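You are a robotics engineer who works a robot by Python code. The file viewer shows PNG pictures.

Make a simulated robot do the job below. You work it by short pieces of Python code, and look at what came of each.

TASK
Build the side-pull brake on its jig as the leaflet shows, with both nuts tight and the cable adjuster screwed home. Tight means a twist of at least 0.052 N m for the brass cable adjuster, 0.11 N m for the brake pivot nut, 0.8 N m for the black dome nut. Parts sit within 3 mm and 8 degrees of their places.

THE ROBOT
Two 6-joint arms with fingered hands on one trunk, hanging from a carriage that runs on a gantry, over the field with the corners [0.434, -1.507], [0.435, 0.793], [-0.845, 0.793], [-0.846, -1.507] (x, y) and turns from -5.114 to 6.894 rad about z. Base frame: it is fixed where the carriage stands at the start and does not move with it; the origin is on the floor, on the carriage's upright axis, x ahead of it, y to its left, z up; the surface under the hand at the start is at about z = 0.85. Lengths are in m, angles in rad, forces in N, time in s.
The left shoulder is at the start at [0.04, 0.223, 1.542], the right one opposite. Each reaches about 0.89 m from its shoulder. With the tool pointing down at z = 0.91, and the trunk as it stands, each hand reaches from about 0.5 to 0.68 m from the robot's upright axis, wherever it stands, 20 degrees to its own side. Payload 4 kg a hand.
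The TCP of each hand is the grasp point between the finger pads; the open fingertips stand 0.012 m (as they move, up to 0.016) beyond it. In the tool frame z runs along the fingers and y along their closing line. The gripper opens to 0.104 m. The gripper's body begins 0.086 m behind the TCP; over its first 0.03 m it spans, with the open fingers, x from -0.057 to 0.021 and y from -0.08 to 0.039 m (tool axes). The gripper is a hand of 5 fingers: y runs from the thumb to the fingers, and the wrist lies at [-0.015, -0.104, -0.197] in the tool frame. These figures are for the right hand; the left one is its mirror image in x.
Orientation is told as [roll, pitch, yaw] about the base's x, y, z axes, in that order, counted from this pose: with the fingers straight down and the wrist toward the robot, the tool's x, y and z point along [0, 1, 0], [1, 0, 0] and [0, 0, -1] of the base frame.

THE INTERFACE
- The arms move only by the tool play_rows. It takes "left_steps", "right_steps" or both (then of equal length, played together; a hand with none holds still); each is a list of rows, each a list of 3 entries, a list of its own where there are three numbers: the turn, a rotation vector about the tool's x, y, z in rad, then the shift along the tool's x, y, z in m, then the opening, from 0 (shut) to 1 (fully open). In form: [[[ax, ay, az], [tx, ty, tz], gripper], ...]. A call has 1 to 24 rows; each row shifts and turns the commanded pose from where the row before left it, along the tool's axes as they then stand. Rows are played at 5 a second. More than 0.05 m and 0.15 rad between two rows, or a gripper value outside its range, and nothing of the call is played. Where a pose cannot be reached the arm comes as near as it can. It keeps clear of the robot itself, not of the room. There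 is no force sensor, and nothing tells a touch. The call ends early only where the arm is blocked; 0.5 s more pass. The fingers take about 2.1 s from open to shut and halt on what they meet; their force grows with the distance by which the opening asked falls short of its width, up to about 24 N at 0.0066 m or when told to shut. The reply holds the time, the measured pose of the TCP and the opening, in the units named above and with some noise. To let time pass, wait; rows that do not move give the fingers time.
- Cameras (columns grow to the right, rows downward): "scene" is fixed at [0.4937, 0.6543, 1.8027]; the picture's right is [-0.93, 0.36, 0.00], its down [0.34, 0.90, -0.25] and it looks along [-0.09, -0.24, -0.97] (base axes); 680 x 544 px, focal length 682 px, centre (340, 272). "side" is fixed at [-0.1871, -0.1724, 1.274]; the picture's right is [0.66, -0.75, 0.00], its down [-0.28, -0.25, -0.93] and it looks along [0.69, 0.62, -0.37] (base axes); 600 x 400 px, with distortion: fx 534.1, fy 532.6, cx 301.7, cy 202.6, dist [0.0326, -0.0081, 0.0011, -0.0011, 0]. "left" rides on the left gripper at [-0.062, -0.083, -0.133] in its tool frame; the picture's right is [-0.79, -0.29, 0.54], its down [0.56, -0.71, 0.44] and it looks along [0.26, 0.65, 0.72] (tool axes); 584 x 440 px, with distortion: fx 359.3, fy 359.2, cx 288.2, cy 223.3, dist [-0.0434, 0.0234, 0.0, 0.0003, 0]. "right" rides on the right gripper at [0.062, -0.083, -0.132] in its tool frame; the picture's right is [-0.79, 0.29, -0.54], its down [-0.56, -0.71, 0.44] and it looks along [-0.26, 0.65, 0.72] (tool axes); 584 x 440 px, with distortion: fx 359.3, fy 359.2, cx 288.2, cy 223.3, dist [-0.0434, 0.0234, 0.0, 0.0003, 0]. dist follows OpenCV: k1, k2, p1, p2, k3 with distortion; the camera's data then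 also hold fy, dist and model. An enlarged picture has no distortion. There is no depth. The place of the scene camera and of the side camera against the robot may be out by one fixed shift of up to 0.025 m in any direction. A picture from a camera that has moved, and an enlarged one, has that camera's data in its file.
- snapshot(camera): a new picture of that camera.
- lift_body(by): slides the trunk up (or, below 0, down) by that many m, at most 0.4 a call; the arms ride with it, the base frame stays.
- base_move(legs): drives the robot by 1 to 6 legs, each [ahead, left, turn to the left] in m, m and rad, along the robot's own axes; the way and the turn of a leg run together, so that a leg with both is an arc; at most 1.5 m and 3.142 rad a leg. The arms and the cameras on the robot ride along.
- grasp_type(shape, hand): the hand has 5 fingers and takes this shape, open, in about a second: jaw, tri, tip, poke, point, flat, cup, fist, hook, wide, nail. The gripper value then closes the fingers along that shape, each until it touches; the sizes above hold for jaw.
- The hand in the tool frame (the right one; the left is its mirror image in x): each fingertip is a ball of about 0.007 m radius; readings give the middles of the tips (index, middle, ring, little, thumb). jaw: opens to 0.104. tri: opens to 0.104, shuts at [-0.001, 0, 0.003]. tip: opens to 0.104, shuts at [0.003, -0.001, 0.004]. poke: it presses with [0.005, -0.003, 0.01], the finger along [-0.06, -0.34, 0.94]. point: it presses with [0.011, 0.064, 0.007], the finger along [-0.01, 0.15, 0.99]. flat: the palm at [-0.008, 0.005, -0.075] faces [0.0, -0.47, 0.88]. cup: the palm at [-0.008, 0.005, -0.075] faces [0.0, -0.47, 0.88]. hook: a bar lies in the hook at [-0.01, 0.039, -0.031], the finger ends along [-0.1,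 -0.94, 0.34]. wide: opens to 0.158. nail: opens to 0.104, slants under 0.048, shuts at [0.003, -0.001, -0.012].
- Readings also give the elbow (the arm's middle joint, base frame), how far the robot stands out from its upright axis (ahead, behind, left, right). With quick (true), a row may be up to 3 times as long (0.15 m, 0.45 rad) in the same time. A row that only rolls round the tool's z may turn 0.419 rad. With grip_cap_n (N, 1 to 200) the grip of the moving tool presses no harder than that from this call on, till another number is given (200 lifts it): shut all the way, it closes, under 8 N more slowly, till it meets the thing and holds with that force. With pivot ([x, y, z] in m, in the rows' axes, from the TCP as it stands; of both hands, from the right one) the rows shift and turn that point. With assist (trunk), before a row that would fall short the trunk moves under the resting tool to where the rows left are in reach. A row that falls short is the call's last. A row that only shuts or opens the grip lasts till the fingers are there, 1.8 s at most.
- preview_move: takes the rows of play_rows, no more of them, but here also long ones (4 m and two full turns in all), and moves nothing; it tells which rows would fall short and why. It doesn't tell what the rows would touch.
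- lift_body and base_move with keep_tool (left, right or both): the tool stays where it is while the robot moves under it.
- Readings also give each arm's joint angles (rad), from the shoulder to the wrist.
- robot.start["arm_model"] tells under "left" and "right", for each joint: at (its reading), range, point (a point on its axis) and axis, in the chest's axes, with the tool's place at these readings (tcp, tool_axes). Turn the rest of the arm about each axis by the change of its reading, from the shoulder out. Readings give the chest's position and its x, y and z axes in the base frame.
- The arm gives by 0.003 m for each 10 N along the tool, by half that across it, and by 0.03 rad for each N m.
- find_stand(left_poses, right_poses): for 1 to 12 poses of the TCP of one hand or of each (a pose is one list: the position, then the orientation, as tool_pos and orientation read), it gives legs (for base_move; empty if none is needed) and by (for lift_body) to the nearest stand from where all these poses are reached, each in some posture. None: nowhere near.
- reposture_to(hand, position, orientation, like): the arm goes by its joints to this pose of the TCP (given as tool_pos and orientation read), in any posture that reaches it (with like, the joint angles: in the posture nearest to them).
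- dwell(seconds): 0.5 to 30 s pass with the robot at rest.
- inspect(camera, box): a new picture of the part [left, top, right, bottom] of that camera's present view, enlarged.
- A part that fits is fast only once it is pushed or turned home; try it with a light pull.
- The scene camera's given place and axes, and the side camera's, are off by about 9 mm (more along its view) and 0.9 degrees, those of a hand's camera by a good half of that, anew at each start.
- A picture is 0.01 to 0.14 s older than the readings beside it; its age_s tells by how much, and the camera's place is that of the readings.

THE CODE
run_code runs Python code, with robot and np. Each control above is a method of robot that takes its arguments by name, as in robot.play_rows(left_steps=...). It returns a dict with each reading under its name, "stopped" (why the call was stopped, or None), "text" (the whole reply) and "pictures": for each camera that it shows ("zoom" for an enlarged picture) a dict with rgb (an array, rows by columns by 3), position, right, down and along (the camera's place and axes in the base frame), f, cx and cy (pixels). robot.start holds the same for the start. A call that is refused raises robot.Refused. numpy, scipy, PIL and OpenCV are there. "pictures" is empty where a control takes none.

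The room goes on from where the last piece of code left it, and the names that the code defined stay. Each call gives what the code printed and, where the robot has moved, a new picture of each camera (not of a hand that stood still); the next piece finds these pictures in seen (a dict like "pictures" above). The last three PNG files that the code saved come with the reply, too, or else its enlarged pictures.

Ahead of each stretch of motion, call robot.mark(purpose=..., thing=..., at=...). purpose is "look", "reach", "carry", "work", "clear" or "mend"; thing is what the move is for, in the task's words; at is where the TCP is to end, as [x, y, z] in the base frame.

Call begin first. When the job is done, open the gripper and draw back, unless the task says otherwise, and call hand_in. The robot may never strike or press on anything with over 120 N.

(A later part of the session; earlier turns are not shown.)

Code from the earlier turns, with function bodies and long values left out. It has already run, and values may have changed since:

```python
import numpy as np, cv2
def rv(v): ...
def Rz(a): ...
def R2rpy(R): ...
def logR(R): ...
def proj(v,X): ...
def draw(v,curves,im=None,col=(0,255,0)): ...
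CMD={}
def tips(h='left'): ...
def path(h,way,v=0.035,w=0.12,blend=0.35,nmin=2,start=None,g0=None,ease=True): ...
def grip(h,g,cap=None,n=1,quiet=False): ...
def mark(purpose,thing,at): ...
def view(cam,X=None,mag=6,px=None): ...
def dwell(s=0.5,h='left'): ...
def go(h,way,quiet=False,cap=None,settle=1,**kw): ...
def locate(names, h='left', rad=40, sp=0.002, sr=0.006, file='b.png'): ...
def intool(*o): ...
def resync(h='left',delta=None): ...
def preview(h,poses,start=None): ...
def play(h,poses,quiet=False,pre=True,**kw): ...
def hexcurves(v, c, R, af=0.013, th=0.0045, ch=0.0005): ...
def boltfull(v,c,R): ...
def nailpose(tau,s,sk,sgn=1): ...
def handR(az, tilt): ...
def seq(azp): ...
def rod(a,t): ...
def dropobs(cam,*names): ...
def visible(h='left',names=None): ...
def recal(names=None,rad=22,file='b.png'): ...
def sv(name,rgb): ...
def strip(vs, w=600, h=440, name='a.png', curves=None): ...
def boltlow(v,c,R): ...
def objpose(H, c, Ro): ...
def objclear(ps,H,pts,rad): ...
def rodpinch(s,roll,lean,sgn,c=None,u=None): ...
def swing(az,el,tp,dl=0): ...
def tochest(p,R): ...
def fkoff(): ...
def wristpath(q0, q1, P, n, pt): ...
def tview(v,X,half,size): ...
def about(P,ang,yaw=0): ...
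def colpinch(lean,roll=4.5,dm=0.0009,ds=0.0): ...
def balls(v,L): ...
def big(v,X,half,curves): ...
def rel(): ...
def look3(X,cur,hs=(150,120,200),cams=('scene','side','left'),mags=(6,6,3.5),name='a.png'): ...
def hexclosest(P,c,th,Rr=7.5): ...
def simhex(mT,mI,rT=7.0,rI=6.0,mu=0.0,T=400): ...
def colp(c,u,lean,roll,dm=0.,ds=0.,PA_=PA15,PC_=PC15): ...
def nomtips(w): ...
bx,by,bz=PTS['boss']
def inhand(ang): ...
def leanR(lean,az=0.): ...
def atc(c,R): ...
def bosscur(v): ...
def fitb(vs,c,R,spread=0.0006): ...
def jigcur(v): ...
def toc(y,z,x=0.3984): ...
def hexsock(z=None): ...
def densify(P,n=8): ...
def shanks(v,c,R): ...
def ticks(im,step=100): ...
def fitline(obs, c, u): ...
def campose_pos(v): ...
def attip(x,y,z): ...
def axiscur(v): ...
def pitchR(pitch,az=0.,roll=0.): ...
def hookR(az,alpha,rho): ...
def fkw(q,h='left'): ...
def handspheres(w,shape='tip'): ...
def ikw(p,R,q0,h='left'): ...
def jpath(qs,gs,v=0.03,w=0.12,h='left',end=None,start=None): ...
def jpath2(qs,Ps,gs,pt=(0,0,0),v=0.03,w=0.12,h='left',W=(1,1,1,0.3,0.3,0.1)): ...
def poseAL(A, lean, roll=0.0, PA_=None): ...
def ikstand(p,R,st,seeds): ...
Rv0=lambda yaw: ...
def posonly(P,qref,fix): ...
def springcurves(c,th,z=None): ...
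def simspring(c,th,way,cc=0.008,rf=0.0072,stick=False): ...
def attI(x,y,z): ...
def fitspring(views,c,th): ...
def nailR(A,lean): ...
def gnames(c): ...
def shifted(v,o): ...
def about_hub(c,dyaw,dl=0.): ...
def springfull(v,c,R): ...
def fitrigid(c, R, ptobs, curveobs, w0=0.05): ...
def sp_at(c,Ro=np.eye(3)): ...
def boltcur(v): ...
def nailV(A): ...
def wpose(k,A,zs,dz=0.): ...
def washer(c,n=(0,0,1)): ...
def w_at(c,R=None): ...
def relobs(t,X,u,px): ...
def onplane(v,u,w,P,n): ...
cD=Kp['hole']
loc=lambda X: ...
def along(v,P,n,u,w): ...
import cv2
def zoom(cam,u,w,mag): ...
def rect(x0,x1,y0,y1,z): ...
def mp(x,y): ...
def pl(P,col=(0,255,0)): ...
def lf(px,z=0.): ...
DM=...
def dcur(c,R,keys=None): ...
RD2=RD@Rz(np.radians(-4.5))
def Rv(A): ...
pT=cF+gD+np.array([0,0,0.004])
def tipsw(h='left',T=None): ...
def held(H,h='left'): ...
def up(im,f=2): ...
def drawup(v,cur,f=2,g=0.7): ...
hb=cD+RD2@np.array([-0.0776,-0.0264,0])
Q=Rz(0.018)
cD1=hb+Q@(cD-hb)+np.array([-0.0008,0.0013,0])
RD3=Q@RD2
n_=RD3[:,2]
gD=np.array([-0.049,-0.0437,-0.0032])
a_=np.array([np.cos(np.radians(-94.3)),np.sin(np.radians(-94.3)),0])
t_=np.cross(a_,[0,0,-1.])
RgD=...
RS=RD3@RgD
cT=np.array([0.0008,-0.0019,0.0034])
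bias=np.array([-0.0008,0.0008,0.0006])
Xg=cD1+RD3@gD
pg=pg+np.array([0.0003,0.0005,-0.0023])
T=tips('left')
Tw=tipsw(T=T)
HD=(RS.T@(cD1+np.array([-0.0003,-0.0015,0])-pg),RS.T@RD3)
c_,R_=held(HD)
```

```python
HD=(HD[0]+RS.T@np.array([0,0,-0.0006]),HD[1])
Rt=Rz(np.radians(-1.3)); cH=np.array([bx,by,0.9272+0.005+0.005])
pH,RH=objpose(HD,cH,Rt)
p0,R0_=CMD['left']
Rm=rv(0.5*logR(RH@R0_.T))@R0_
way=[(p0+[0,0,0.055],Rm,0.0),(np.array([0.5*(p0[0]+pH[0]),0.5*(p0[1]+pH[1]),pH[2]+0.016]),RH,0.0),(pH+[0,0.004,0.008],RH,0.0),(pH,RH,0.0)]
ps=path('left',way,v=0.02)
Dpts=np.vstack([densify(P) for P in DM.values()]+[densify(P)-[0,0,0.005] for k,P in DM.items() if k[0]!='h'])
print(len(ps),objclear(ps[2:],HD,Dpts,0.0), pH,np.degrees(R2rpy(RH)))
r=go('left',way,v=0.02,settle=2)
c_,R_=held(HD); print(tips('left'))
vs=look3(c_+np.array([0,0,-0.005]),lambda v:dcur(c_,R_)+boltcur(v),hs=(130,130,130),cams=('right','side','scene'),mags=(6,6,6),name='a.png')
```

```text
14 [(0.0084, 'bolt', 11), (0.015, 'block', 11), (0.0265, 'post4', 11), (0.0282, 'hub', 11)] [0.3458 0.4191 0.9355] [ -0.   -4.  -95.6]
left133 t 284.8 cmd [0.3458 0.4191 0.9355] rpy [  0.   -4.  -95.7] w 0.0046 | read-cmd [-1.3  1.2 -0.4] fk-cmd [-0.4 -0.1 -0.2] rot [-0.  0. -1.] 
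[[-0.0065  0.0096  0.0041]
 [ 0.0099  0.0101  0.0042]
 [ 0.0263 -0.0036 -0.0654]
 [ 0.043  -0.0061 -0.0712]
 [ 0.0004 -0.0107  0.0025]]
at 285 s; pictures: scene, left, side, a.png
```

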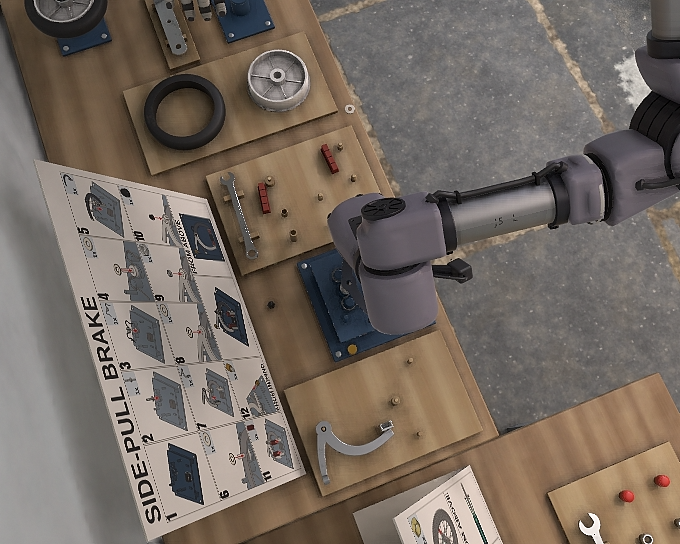

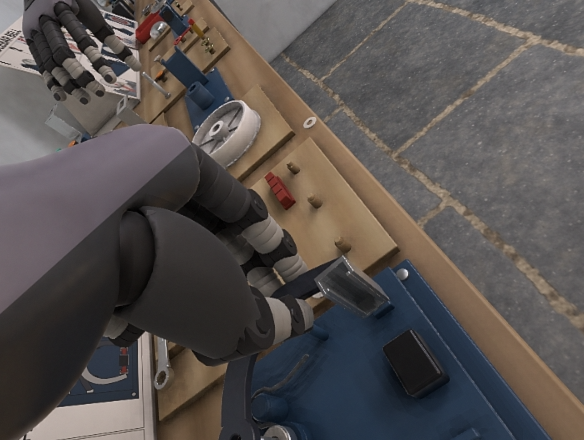

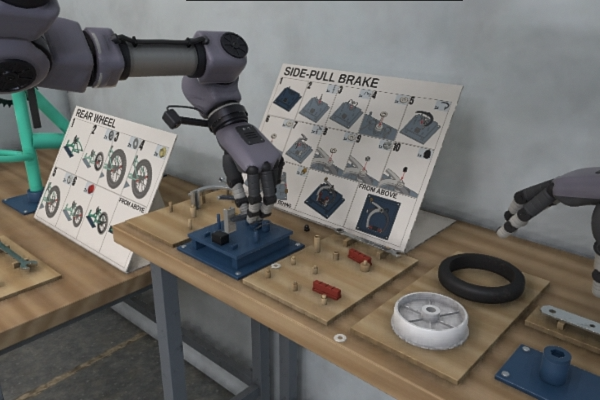

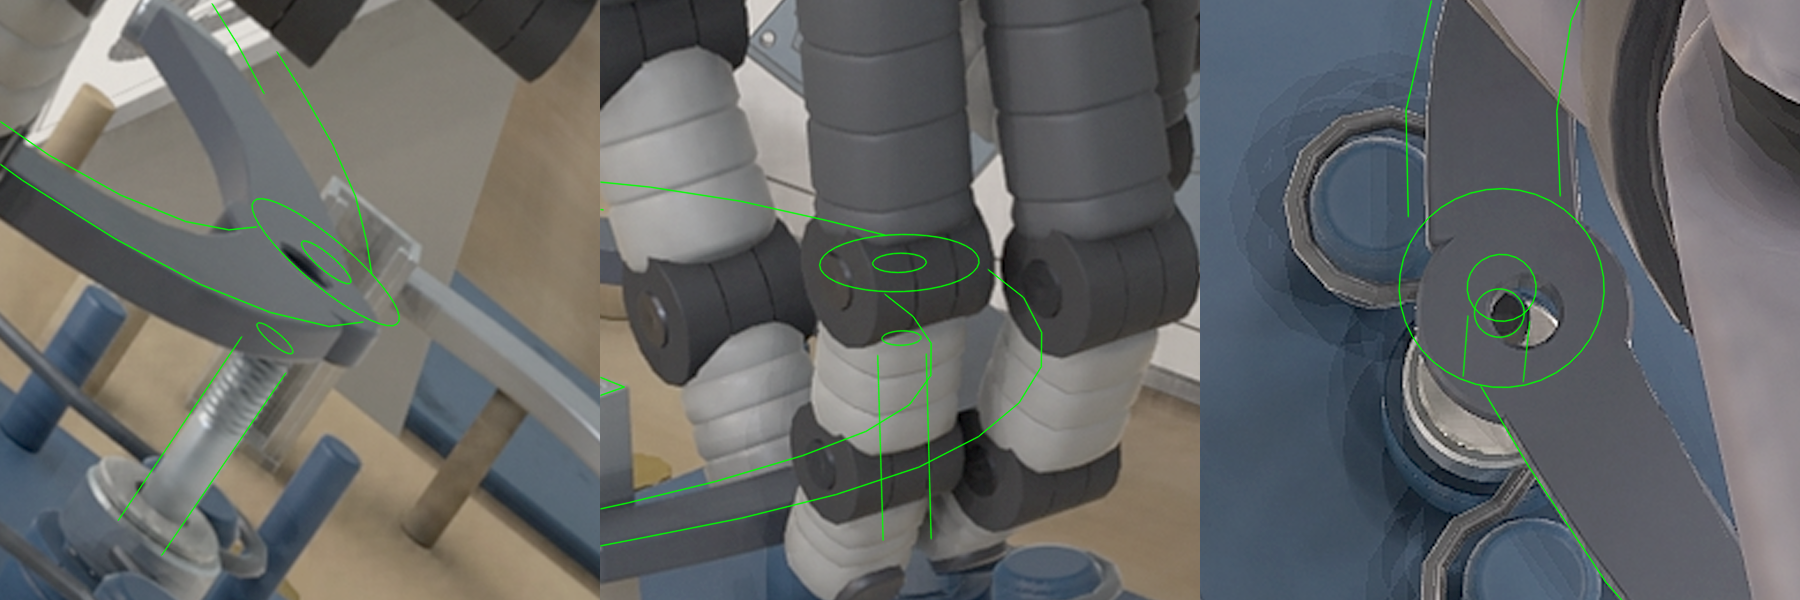

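```python
Xm=c_+R_@np.array([-0.035,0.008,-0.005])
vD=view('side',Xm,6); vR=view('right',Xm,3.8); vSc=view('scene',c_+[0,0.01,0],6); vLf=view('left',c_+R_@np.array([-0.04,-0.02,-0.005]),1.8)
vD2,a=drawup(vD,dcur(c_,R_)); vR2,b=drawup(vR,dcur(c_,R_)); vL2,c=drawup(vLf,dcur(c_,R_))
sv('a.png',a); sv('b.png',b); sv('c.png',c)
vs1=vs; c1_,R1_=c_.copy(),R_.copy()
```

```text
at 285 s; pictures: a.png, b.png, c.png
```

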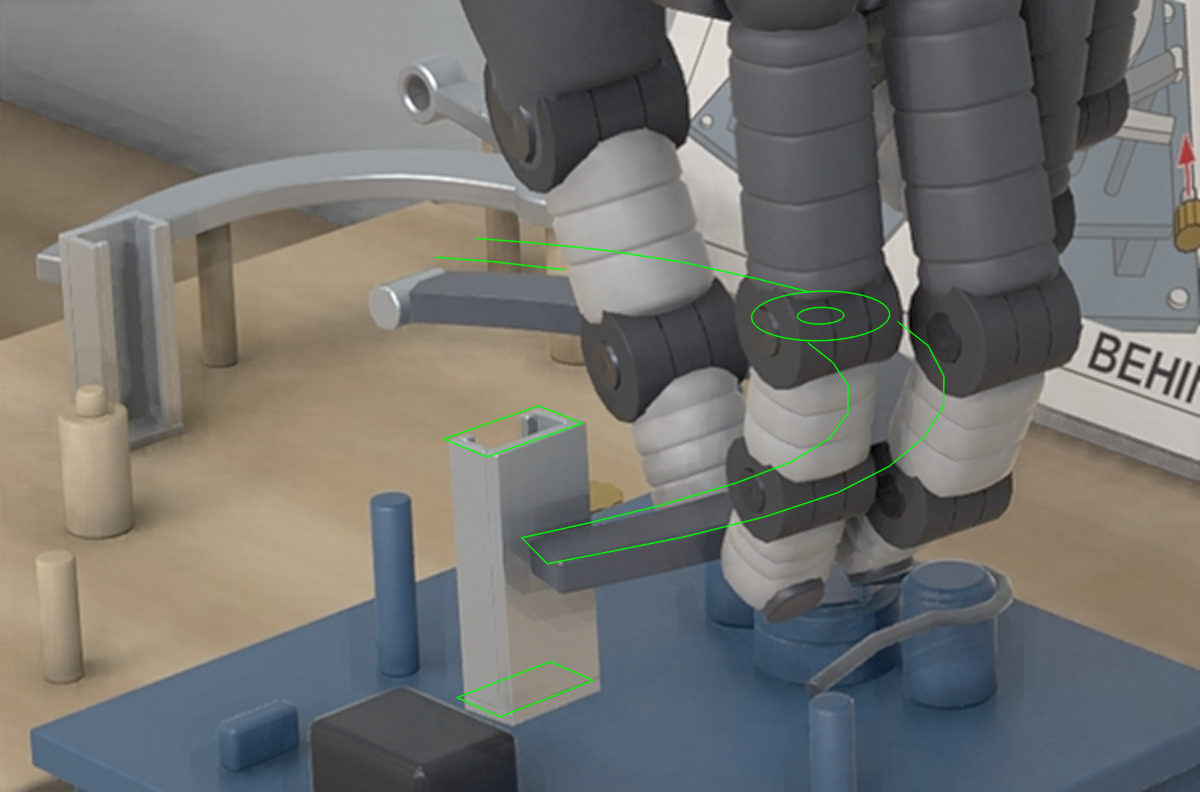

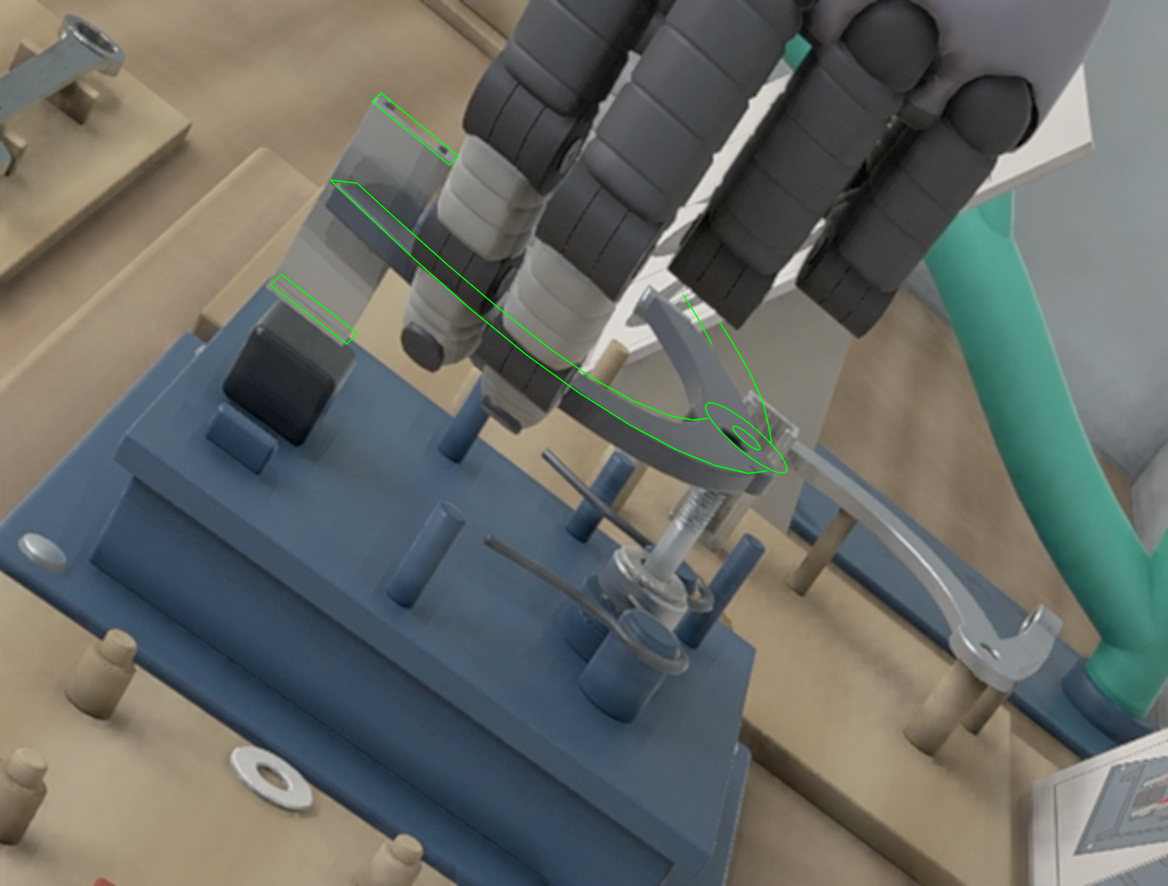

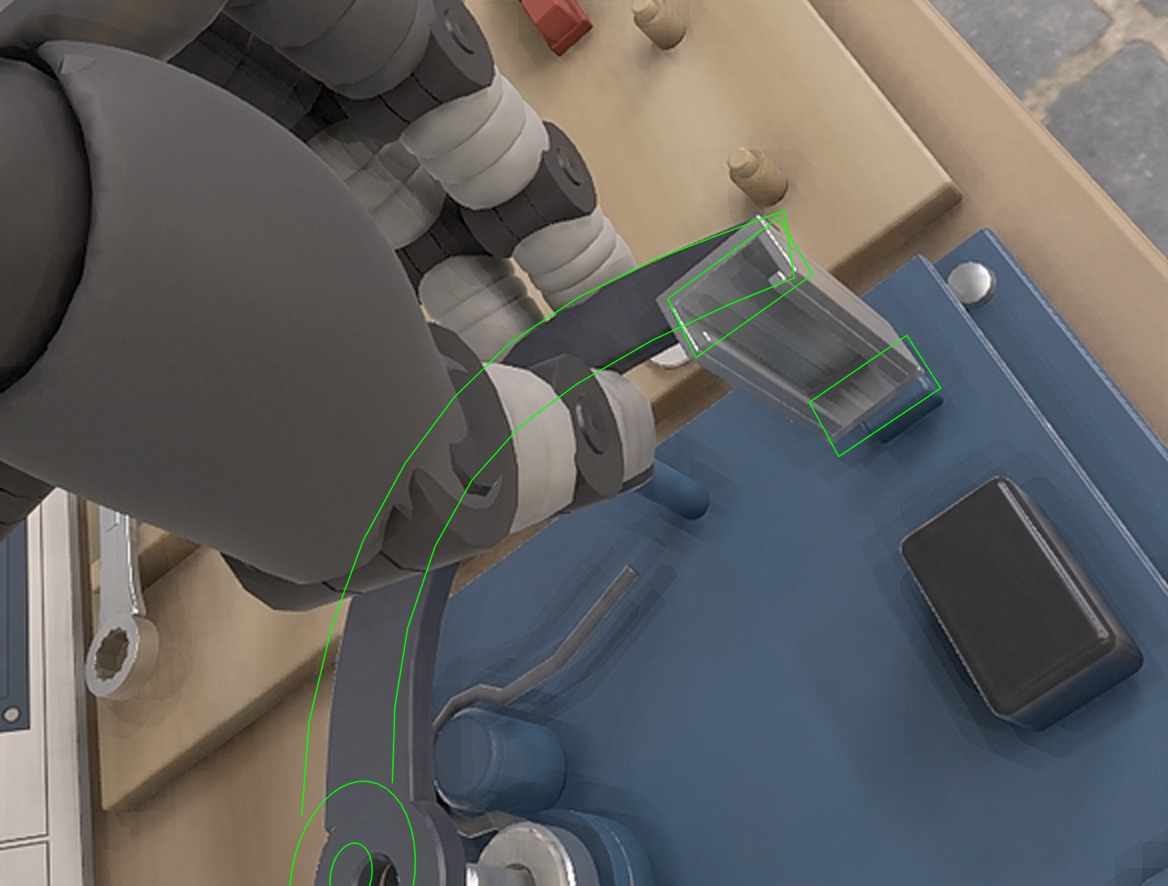

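```python
from scipy.optimize import least_squares as LSQ
def fitpts(c,R,obs,pr=True):
    # obs: (view,u,w,model point,weight); residuals in mm
    def res(x):
        Rn=rv(x[3:])@R; out=[]
        for v,u,w,X,wt in obs:
            P=c+x[:3]+Rn@np.array(X); s=np.linalg.norm(P-campose_pos(v))/v['f']*1000
            out+=list((proj(v,P)-[u,w])*s*wt)
        return np.array(out+list(x[3:]*0.5))
    s=LSQ(res,np.zeros(6)); 
    if pr: print('res mm',np.round(s.fun[:-3].reshape(-1,2),1).tolist())
    return c+s.x[:3],rv(s.x[3:])@R
Xl=c1_+np.array([0,0,-0.005])
tR,tD,tS=[tview(v,Xl,130,600) for v in vs1]
HFO,HFI,HRO=(-0.0856,-0.0308,0.0125),(-0.0856,-0.022,0.0125),(-0.0696,-0.0308,0.0125); BE=(-0.0844,-0.0406,0); AN=(-0.0248,0.0622,-0.0025)
obs=[(tS,326,314,(0,0,0),2),(tR,307,264,(0,0,0),1),(vD2,384,308,AN,1),(vD2,494,458,HFO,1),(vD2,451,443,HFI,1),(vD2,586,424,HRO,1),(vD2,512,722,(-0.0856,-0.0308,-0.0245),1),(vD2,560,566,BE,1),(vR2,376,100,HFO,0.7),(vR2,335,190,BE,0.7)]
c2,R2=fitpts(c1_,R1_,obs)
print((c2-[bx,by,0.9272])*1000,np.degrees(R2rpy(R2@Rv(0)))); print('normal',R2[:,2], 'yaw',np.degrees(np.arctan2(R2[1,0],R2[0,0])))
vSc2,a=drawup(vSc,dcur(c2,R2)+boltcur(vSc),f=1); sv('a.png',np.hstack([a[:,:],cv2.resize(draw(vR2,dcur(c2,R2)+boltcur(vR2),vR2['rgb'].copy()),(717,544))]))
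sv('b.png',draw(vD2,dcur(c2,R2),vD2['rgb'].copy()))
```

```text
res mm [[-0.5, 0.1], [-0.1, 0.2], [-0.6, -0.2], [0.1, 0.0], [-0.3, 0.2], [-0.0, 0.0], [0.3, 0.1], [0.0, -0.5], [-0.6, 0.7], [-0.2, -1.0]]
[-1.2624  2.7114  7.6514] [-2.6594  0.5468  1.6605]
normal [0.0082 0.0467 0.9989] yaw 1.6605399057352246
at 285 s; pictures: a.png, b.png
```

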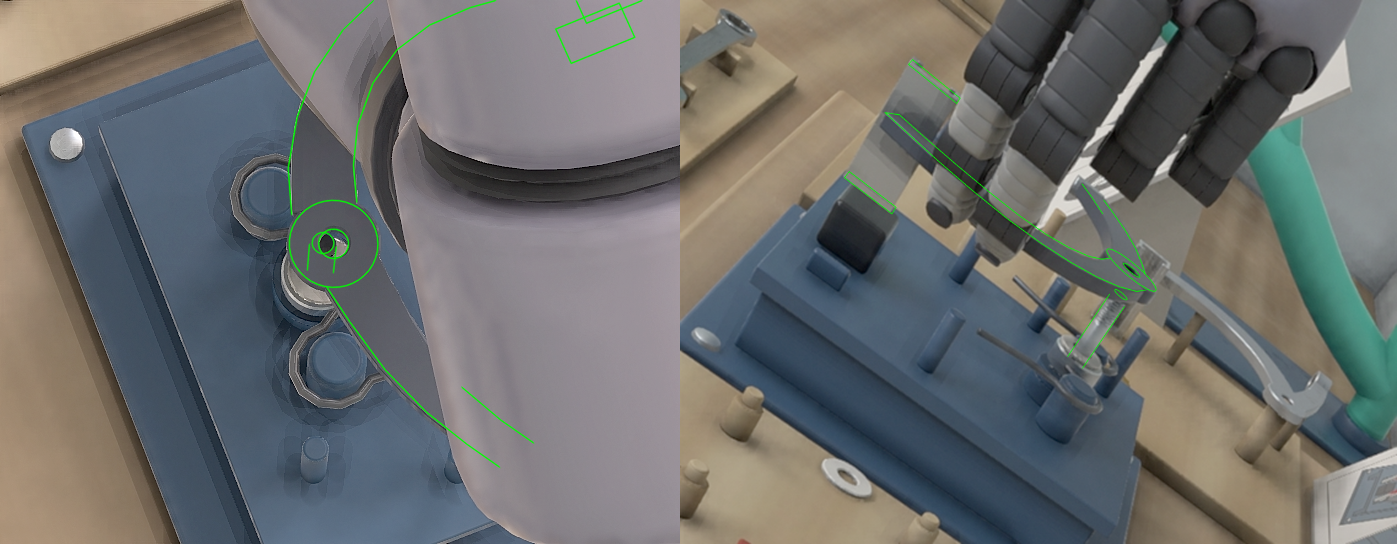

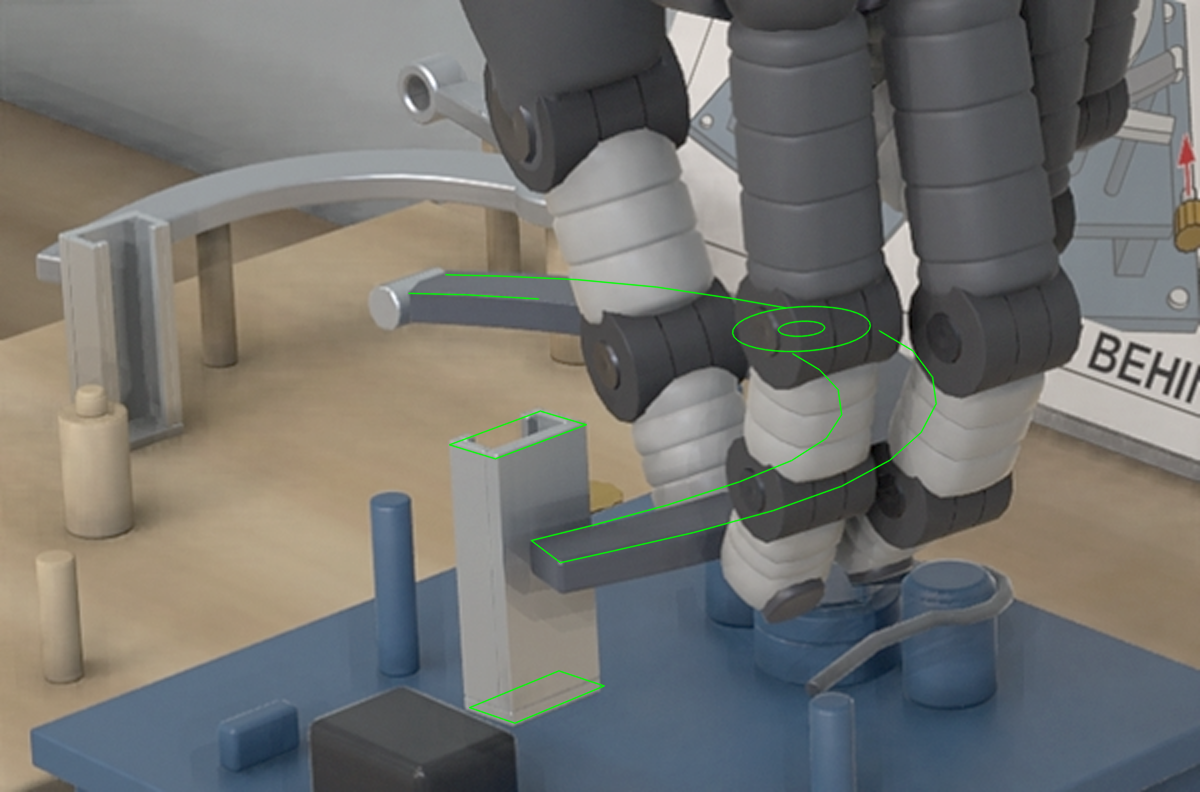

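```python
def setH(c,R,h='left'): p,Rr=CMD[h]; return (Rr.T@(c-p),Rr.T@R)
HD=setH(c2+np.array([-0.0003,0.0001,0]),R2)
pH,RH=objpose(HD,np.array([bx,by,0.9272+0.0072]),Rt)
r=go('left',[(pH,RH,0.0)],v=0.002,w=0.03,settle=2)
c_,R_=held(HD)
Xl=c_+np.array([0,0,-0.008])
def ring(c,r,n=40): return np.asarray(c)+r*np.array([[np.cos(t),np.sin(t),0] for t in np.linspace(0,2*np.pi,n)])
vs=look3(Xl,lambda v:dcur(c_,R_)+boltcur(v)+[ring([bx,by,0.904],0.0085)],hs=(130,100,130),cams=('right','scene','left'),mags=(6,6,4),name='a.png')
vD=view('side',c_+R_@np.array([-0.035,0.008,-0.005]),6); vD2,a=drawup(vD,dcur(c_,R_)); sv('b.png',a)
```

```text
left134 t 286.3 cmd [0.345  0.4188 0.9325] rpy [  0.3  -1.1 -98.7] w 0.0046 | read-cmd [-0.6  1.2  1.1] fk-cmd [-0.4  0.3  0.1] rot [ 3. -3. -2.]
at 286 s; pictures: scene, left, side, a.png, b.png
```

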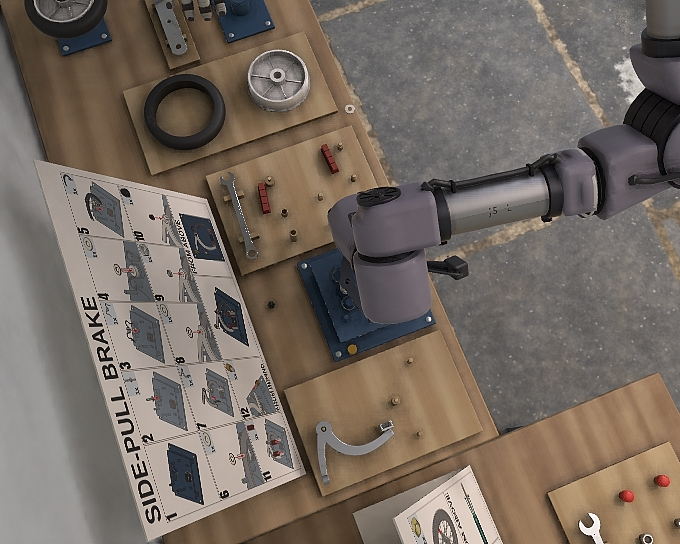

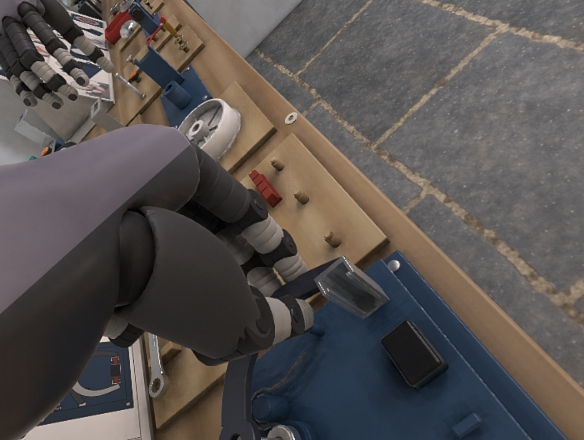

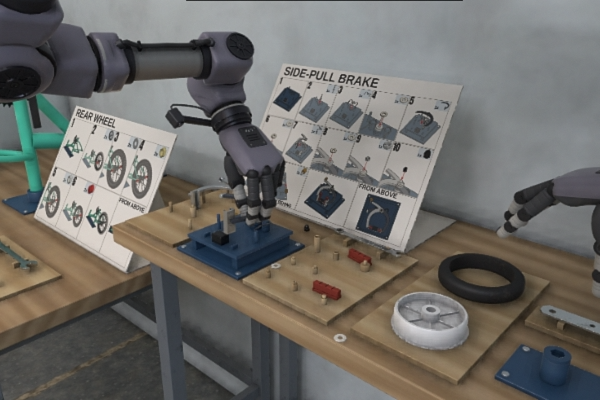

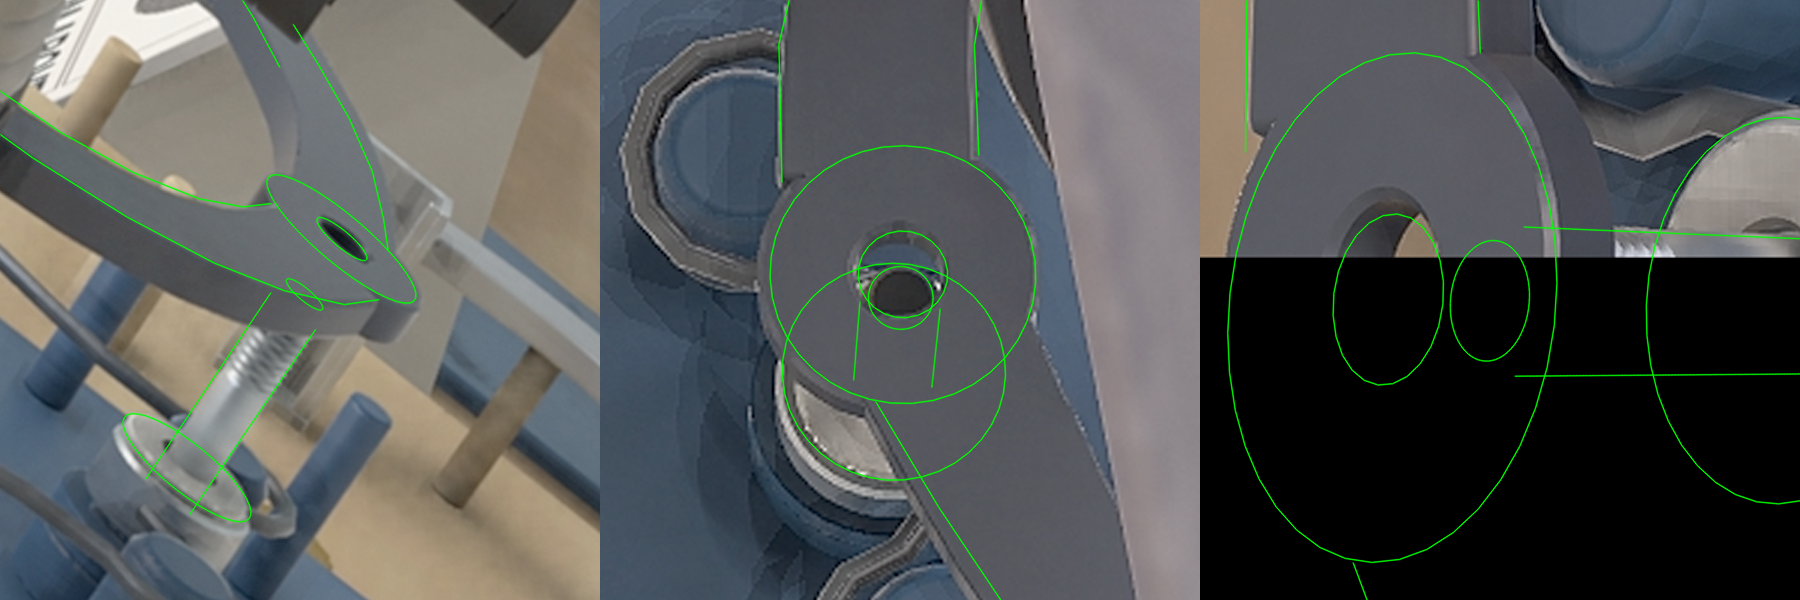

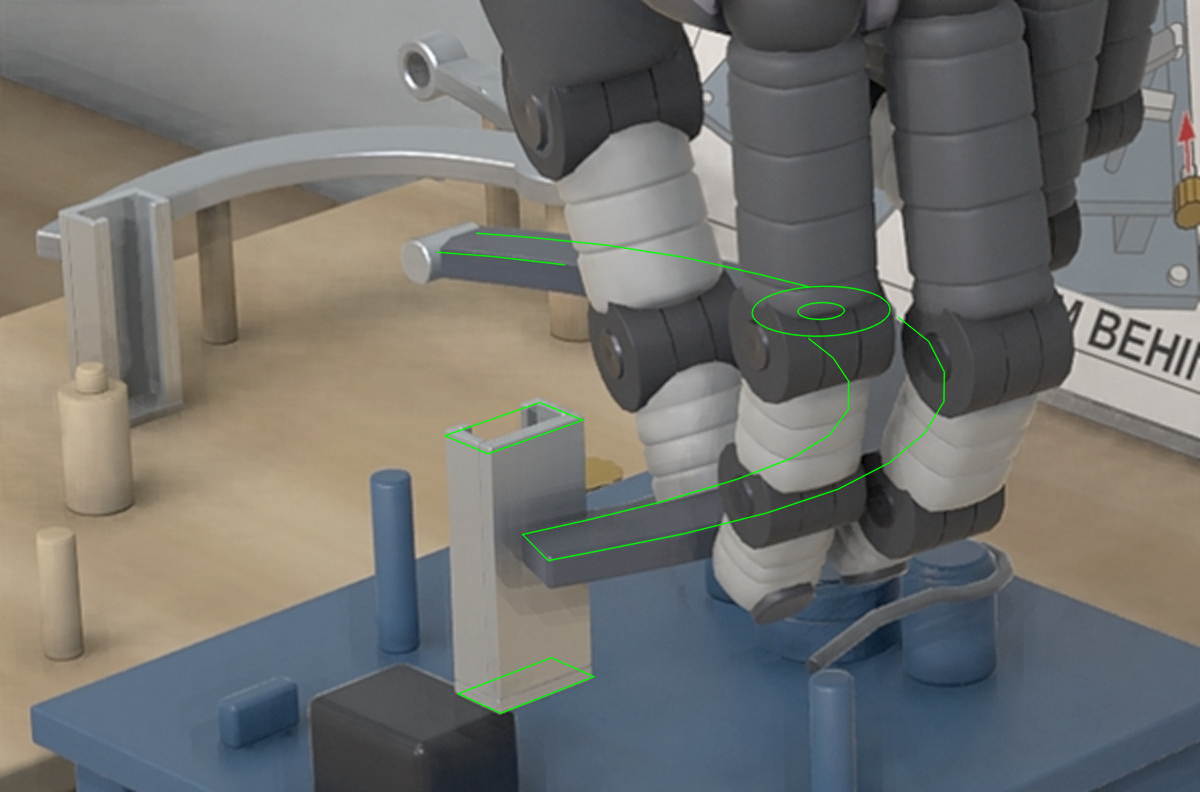

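```python
HD=setH(c_+np.array([0.0002,-0.00035,0.0002]),R_)
def dAt(z,yaw=-1.3): return objpose(HD,np.array([bx,by,z]),Rz(np.radians(yaw)))
r=go('left',[dAt(0.9335)+(0.0,),dAt(0.9235)+(0.0,)],v=0.002,settle=1)
c_,R_=held(HD)
Xl=c_+np.array([0,0,-0.004])
vs=look3(Xl,lambda v:dcur(c_,R_)+boltcur(v),hs=(130,100,200),cams=('right','scene','side'),mags=(6,6,6),name='a.png')
vD=view('side',c_+R_@np.array([-0.035,0.008,-0.005]),6); vD2,a=drawup(vD,dcur(c_,R_)); sv('b.png',a)
```

```text
left135 t 288.2 cmd [0.3448 0.4192 0.9214] rpy [  0.3  -1.1 -98.7] w 0.0046 | read-cmd [-2.7  1.2  1.4] fk-cmd [-0.8  0.2  0.2] rot [ 3. -3. -2.]
at 288 s; pictures: scene, left, side, a.png, b.png
```

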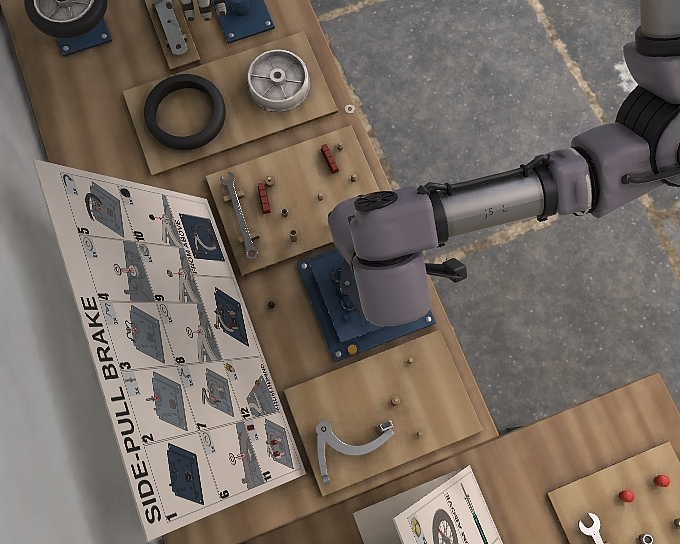

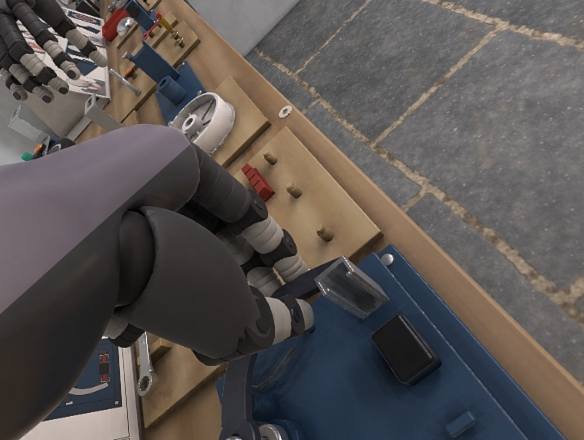

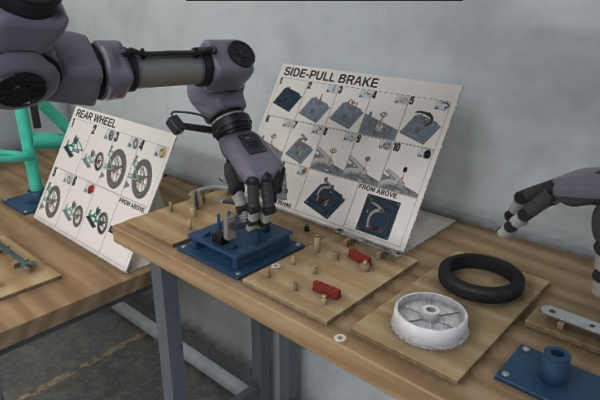

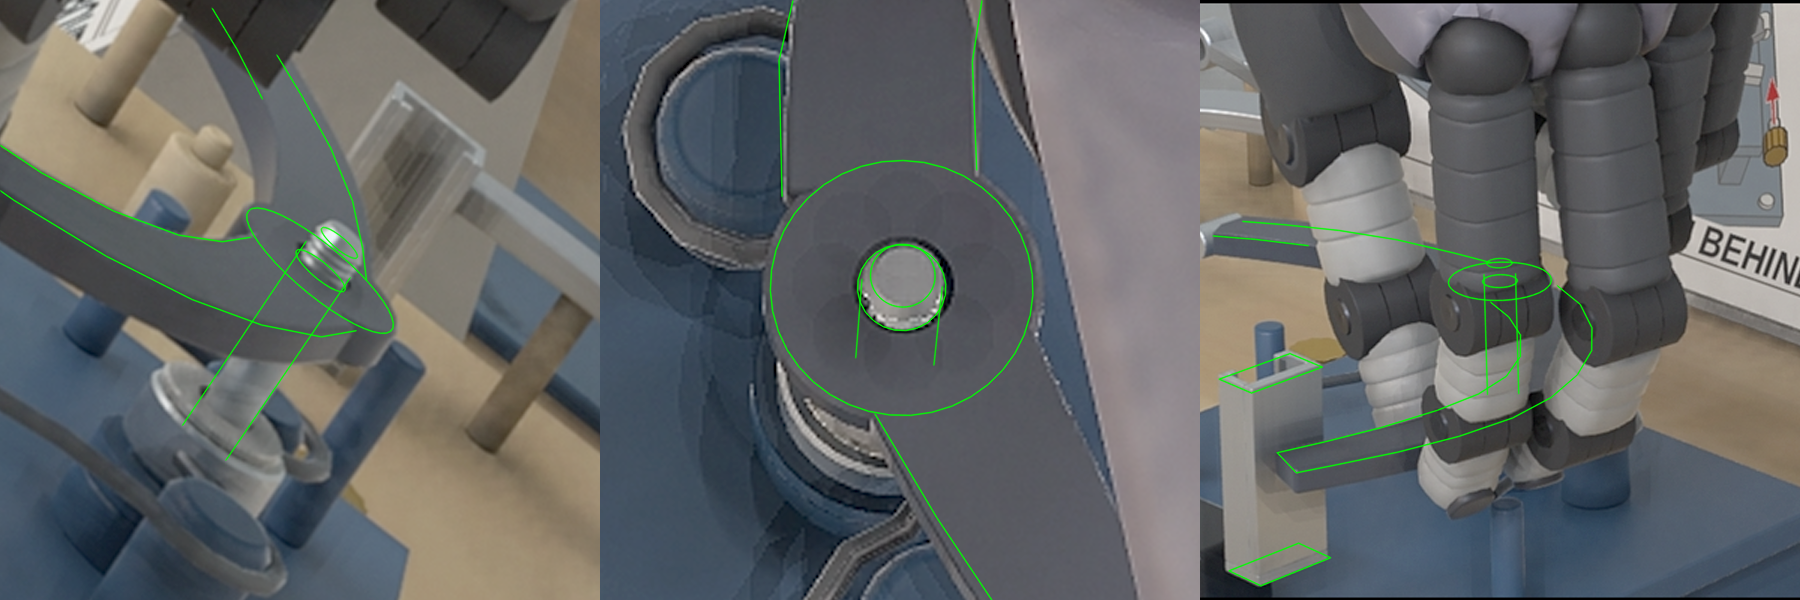

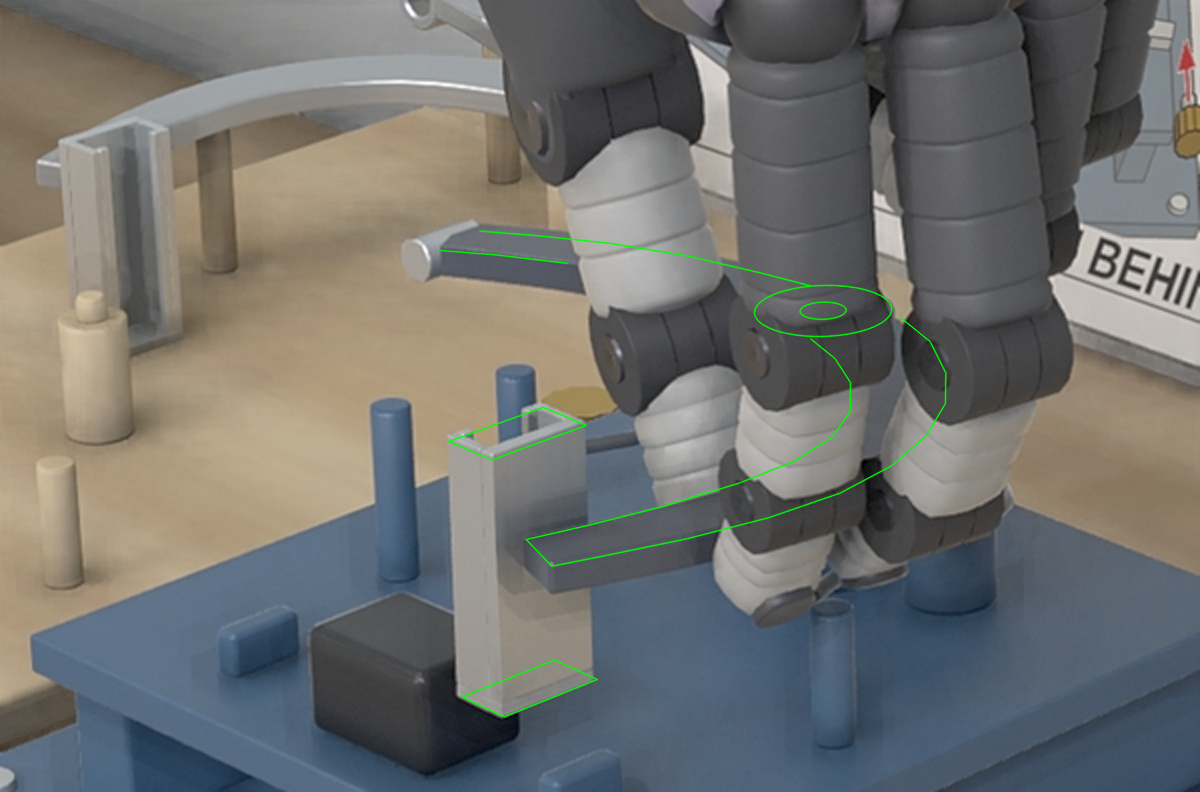

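```python
r=go('left',[dAt(0.9135)+(0.0,),dAt(0.9105,-0.5)+(0.0,),dAt(0.9092,-0.3)+(0.0,)],v=0.0022,settle=2)
c_,R_=held(HD)
Xl=c_+np.array([0,0,-0.004])
vs=look3(Xl,lambda v:dcur(c_,R_)+boltcur(v),hs=(130,100,200),cams=('right','scene','left'),mags=(6,6,3),name='a.png')
vD=view('side',c_+R_@np.array([-0.035,0.008,-0.005]),6); vD2,a=drawup(vD,dcur(c_,R_)); sv('b.png',a)
vR=view('right',c_+R_@np.array([-0.045,-0.02,-0.008]),5); vR2,a=drawup(vR,[]); sv('c.png',a)
```

```text
left136 t 290.5 cmd [0.3456 0.4183 0.9071] rpy [  0.3  -1.1 -98. ] w 0.0046 | read-cmd [-1.4  0.4  0.7] fk-cmd [-0.9 -0.2 -0.7] rot [ 3. -3. -8.]
at 291 s; pictures: scene, left, side, a.png, b.png, c.png
```

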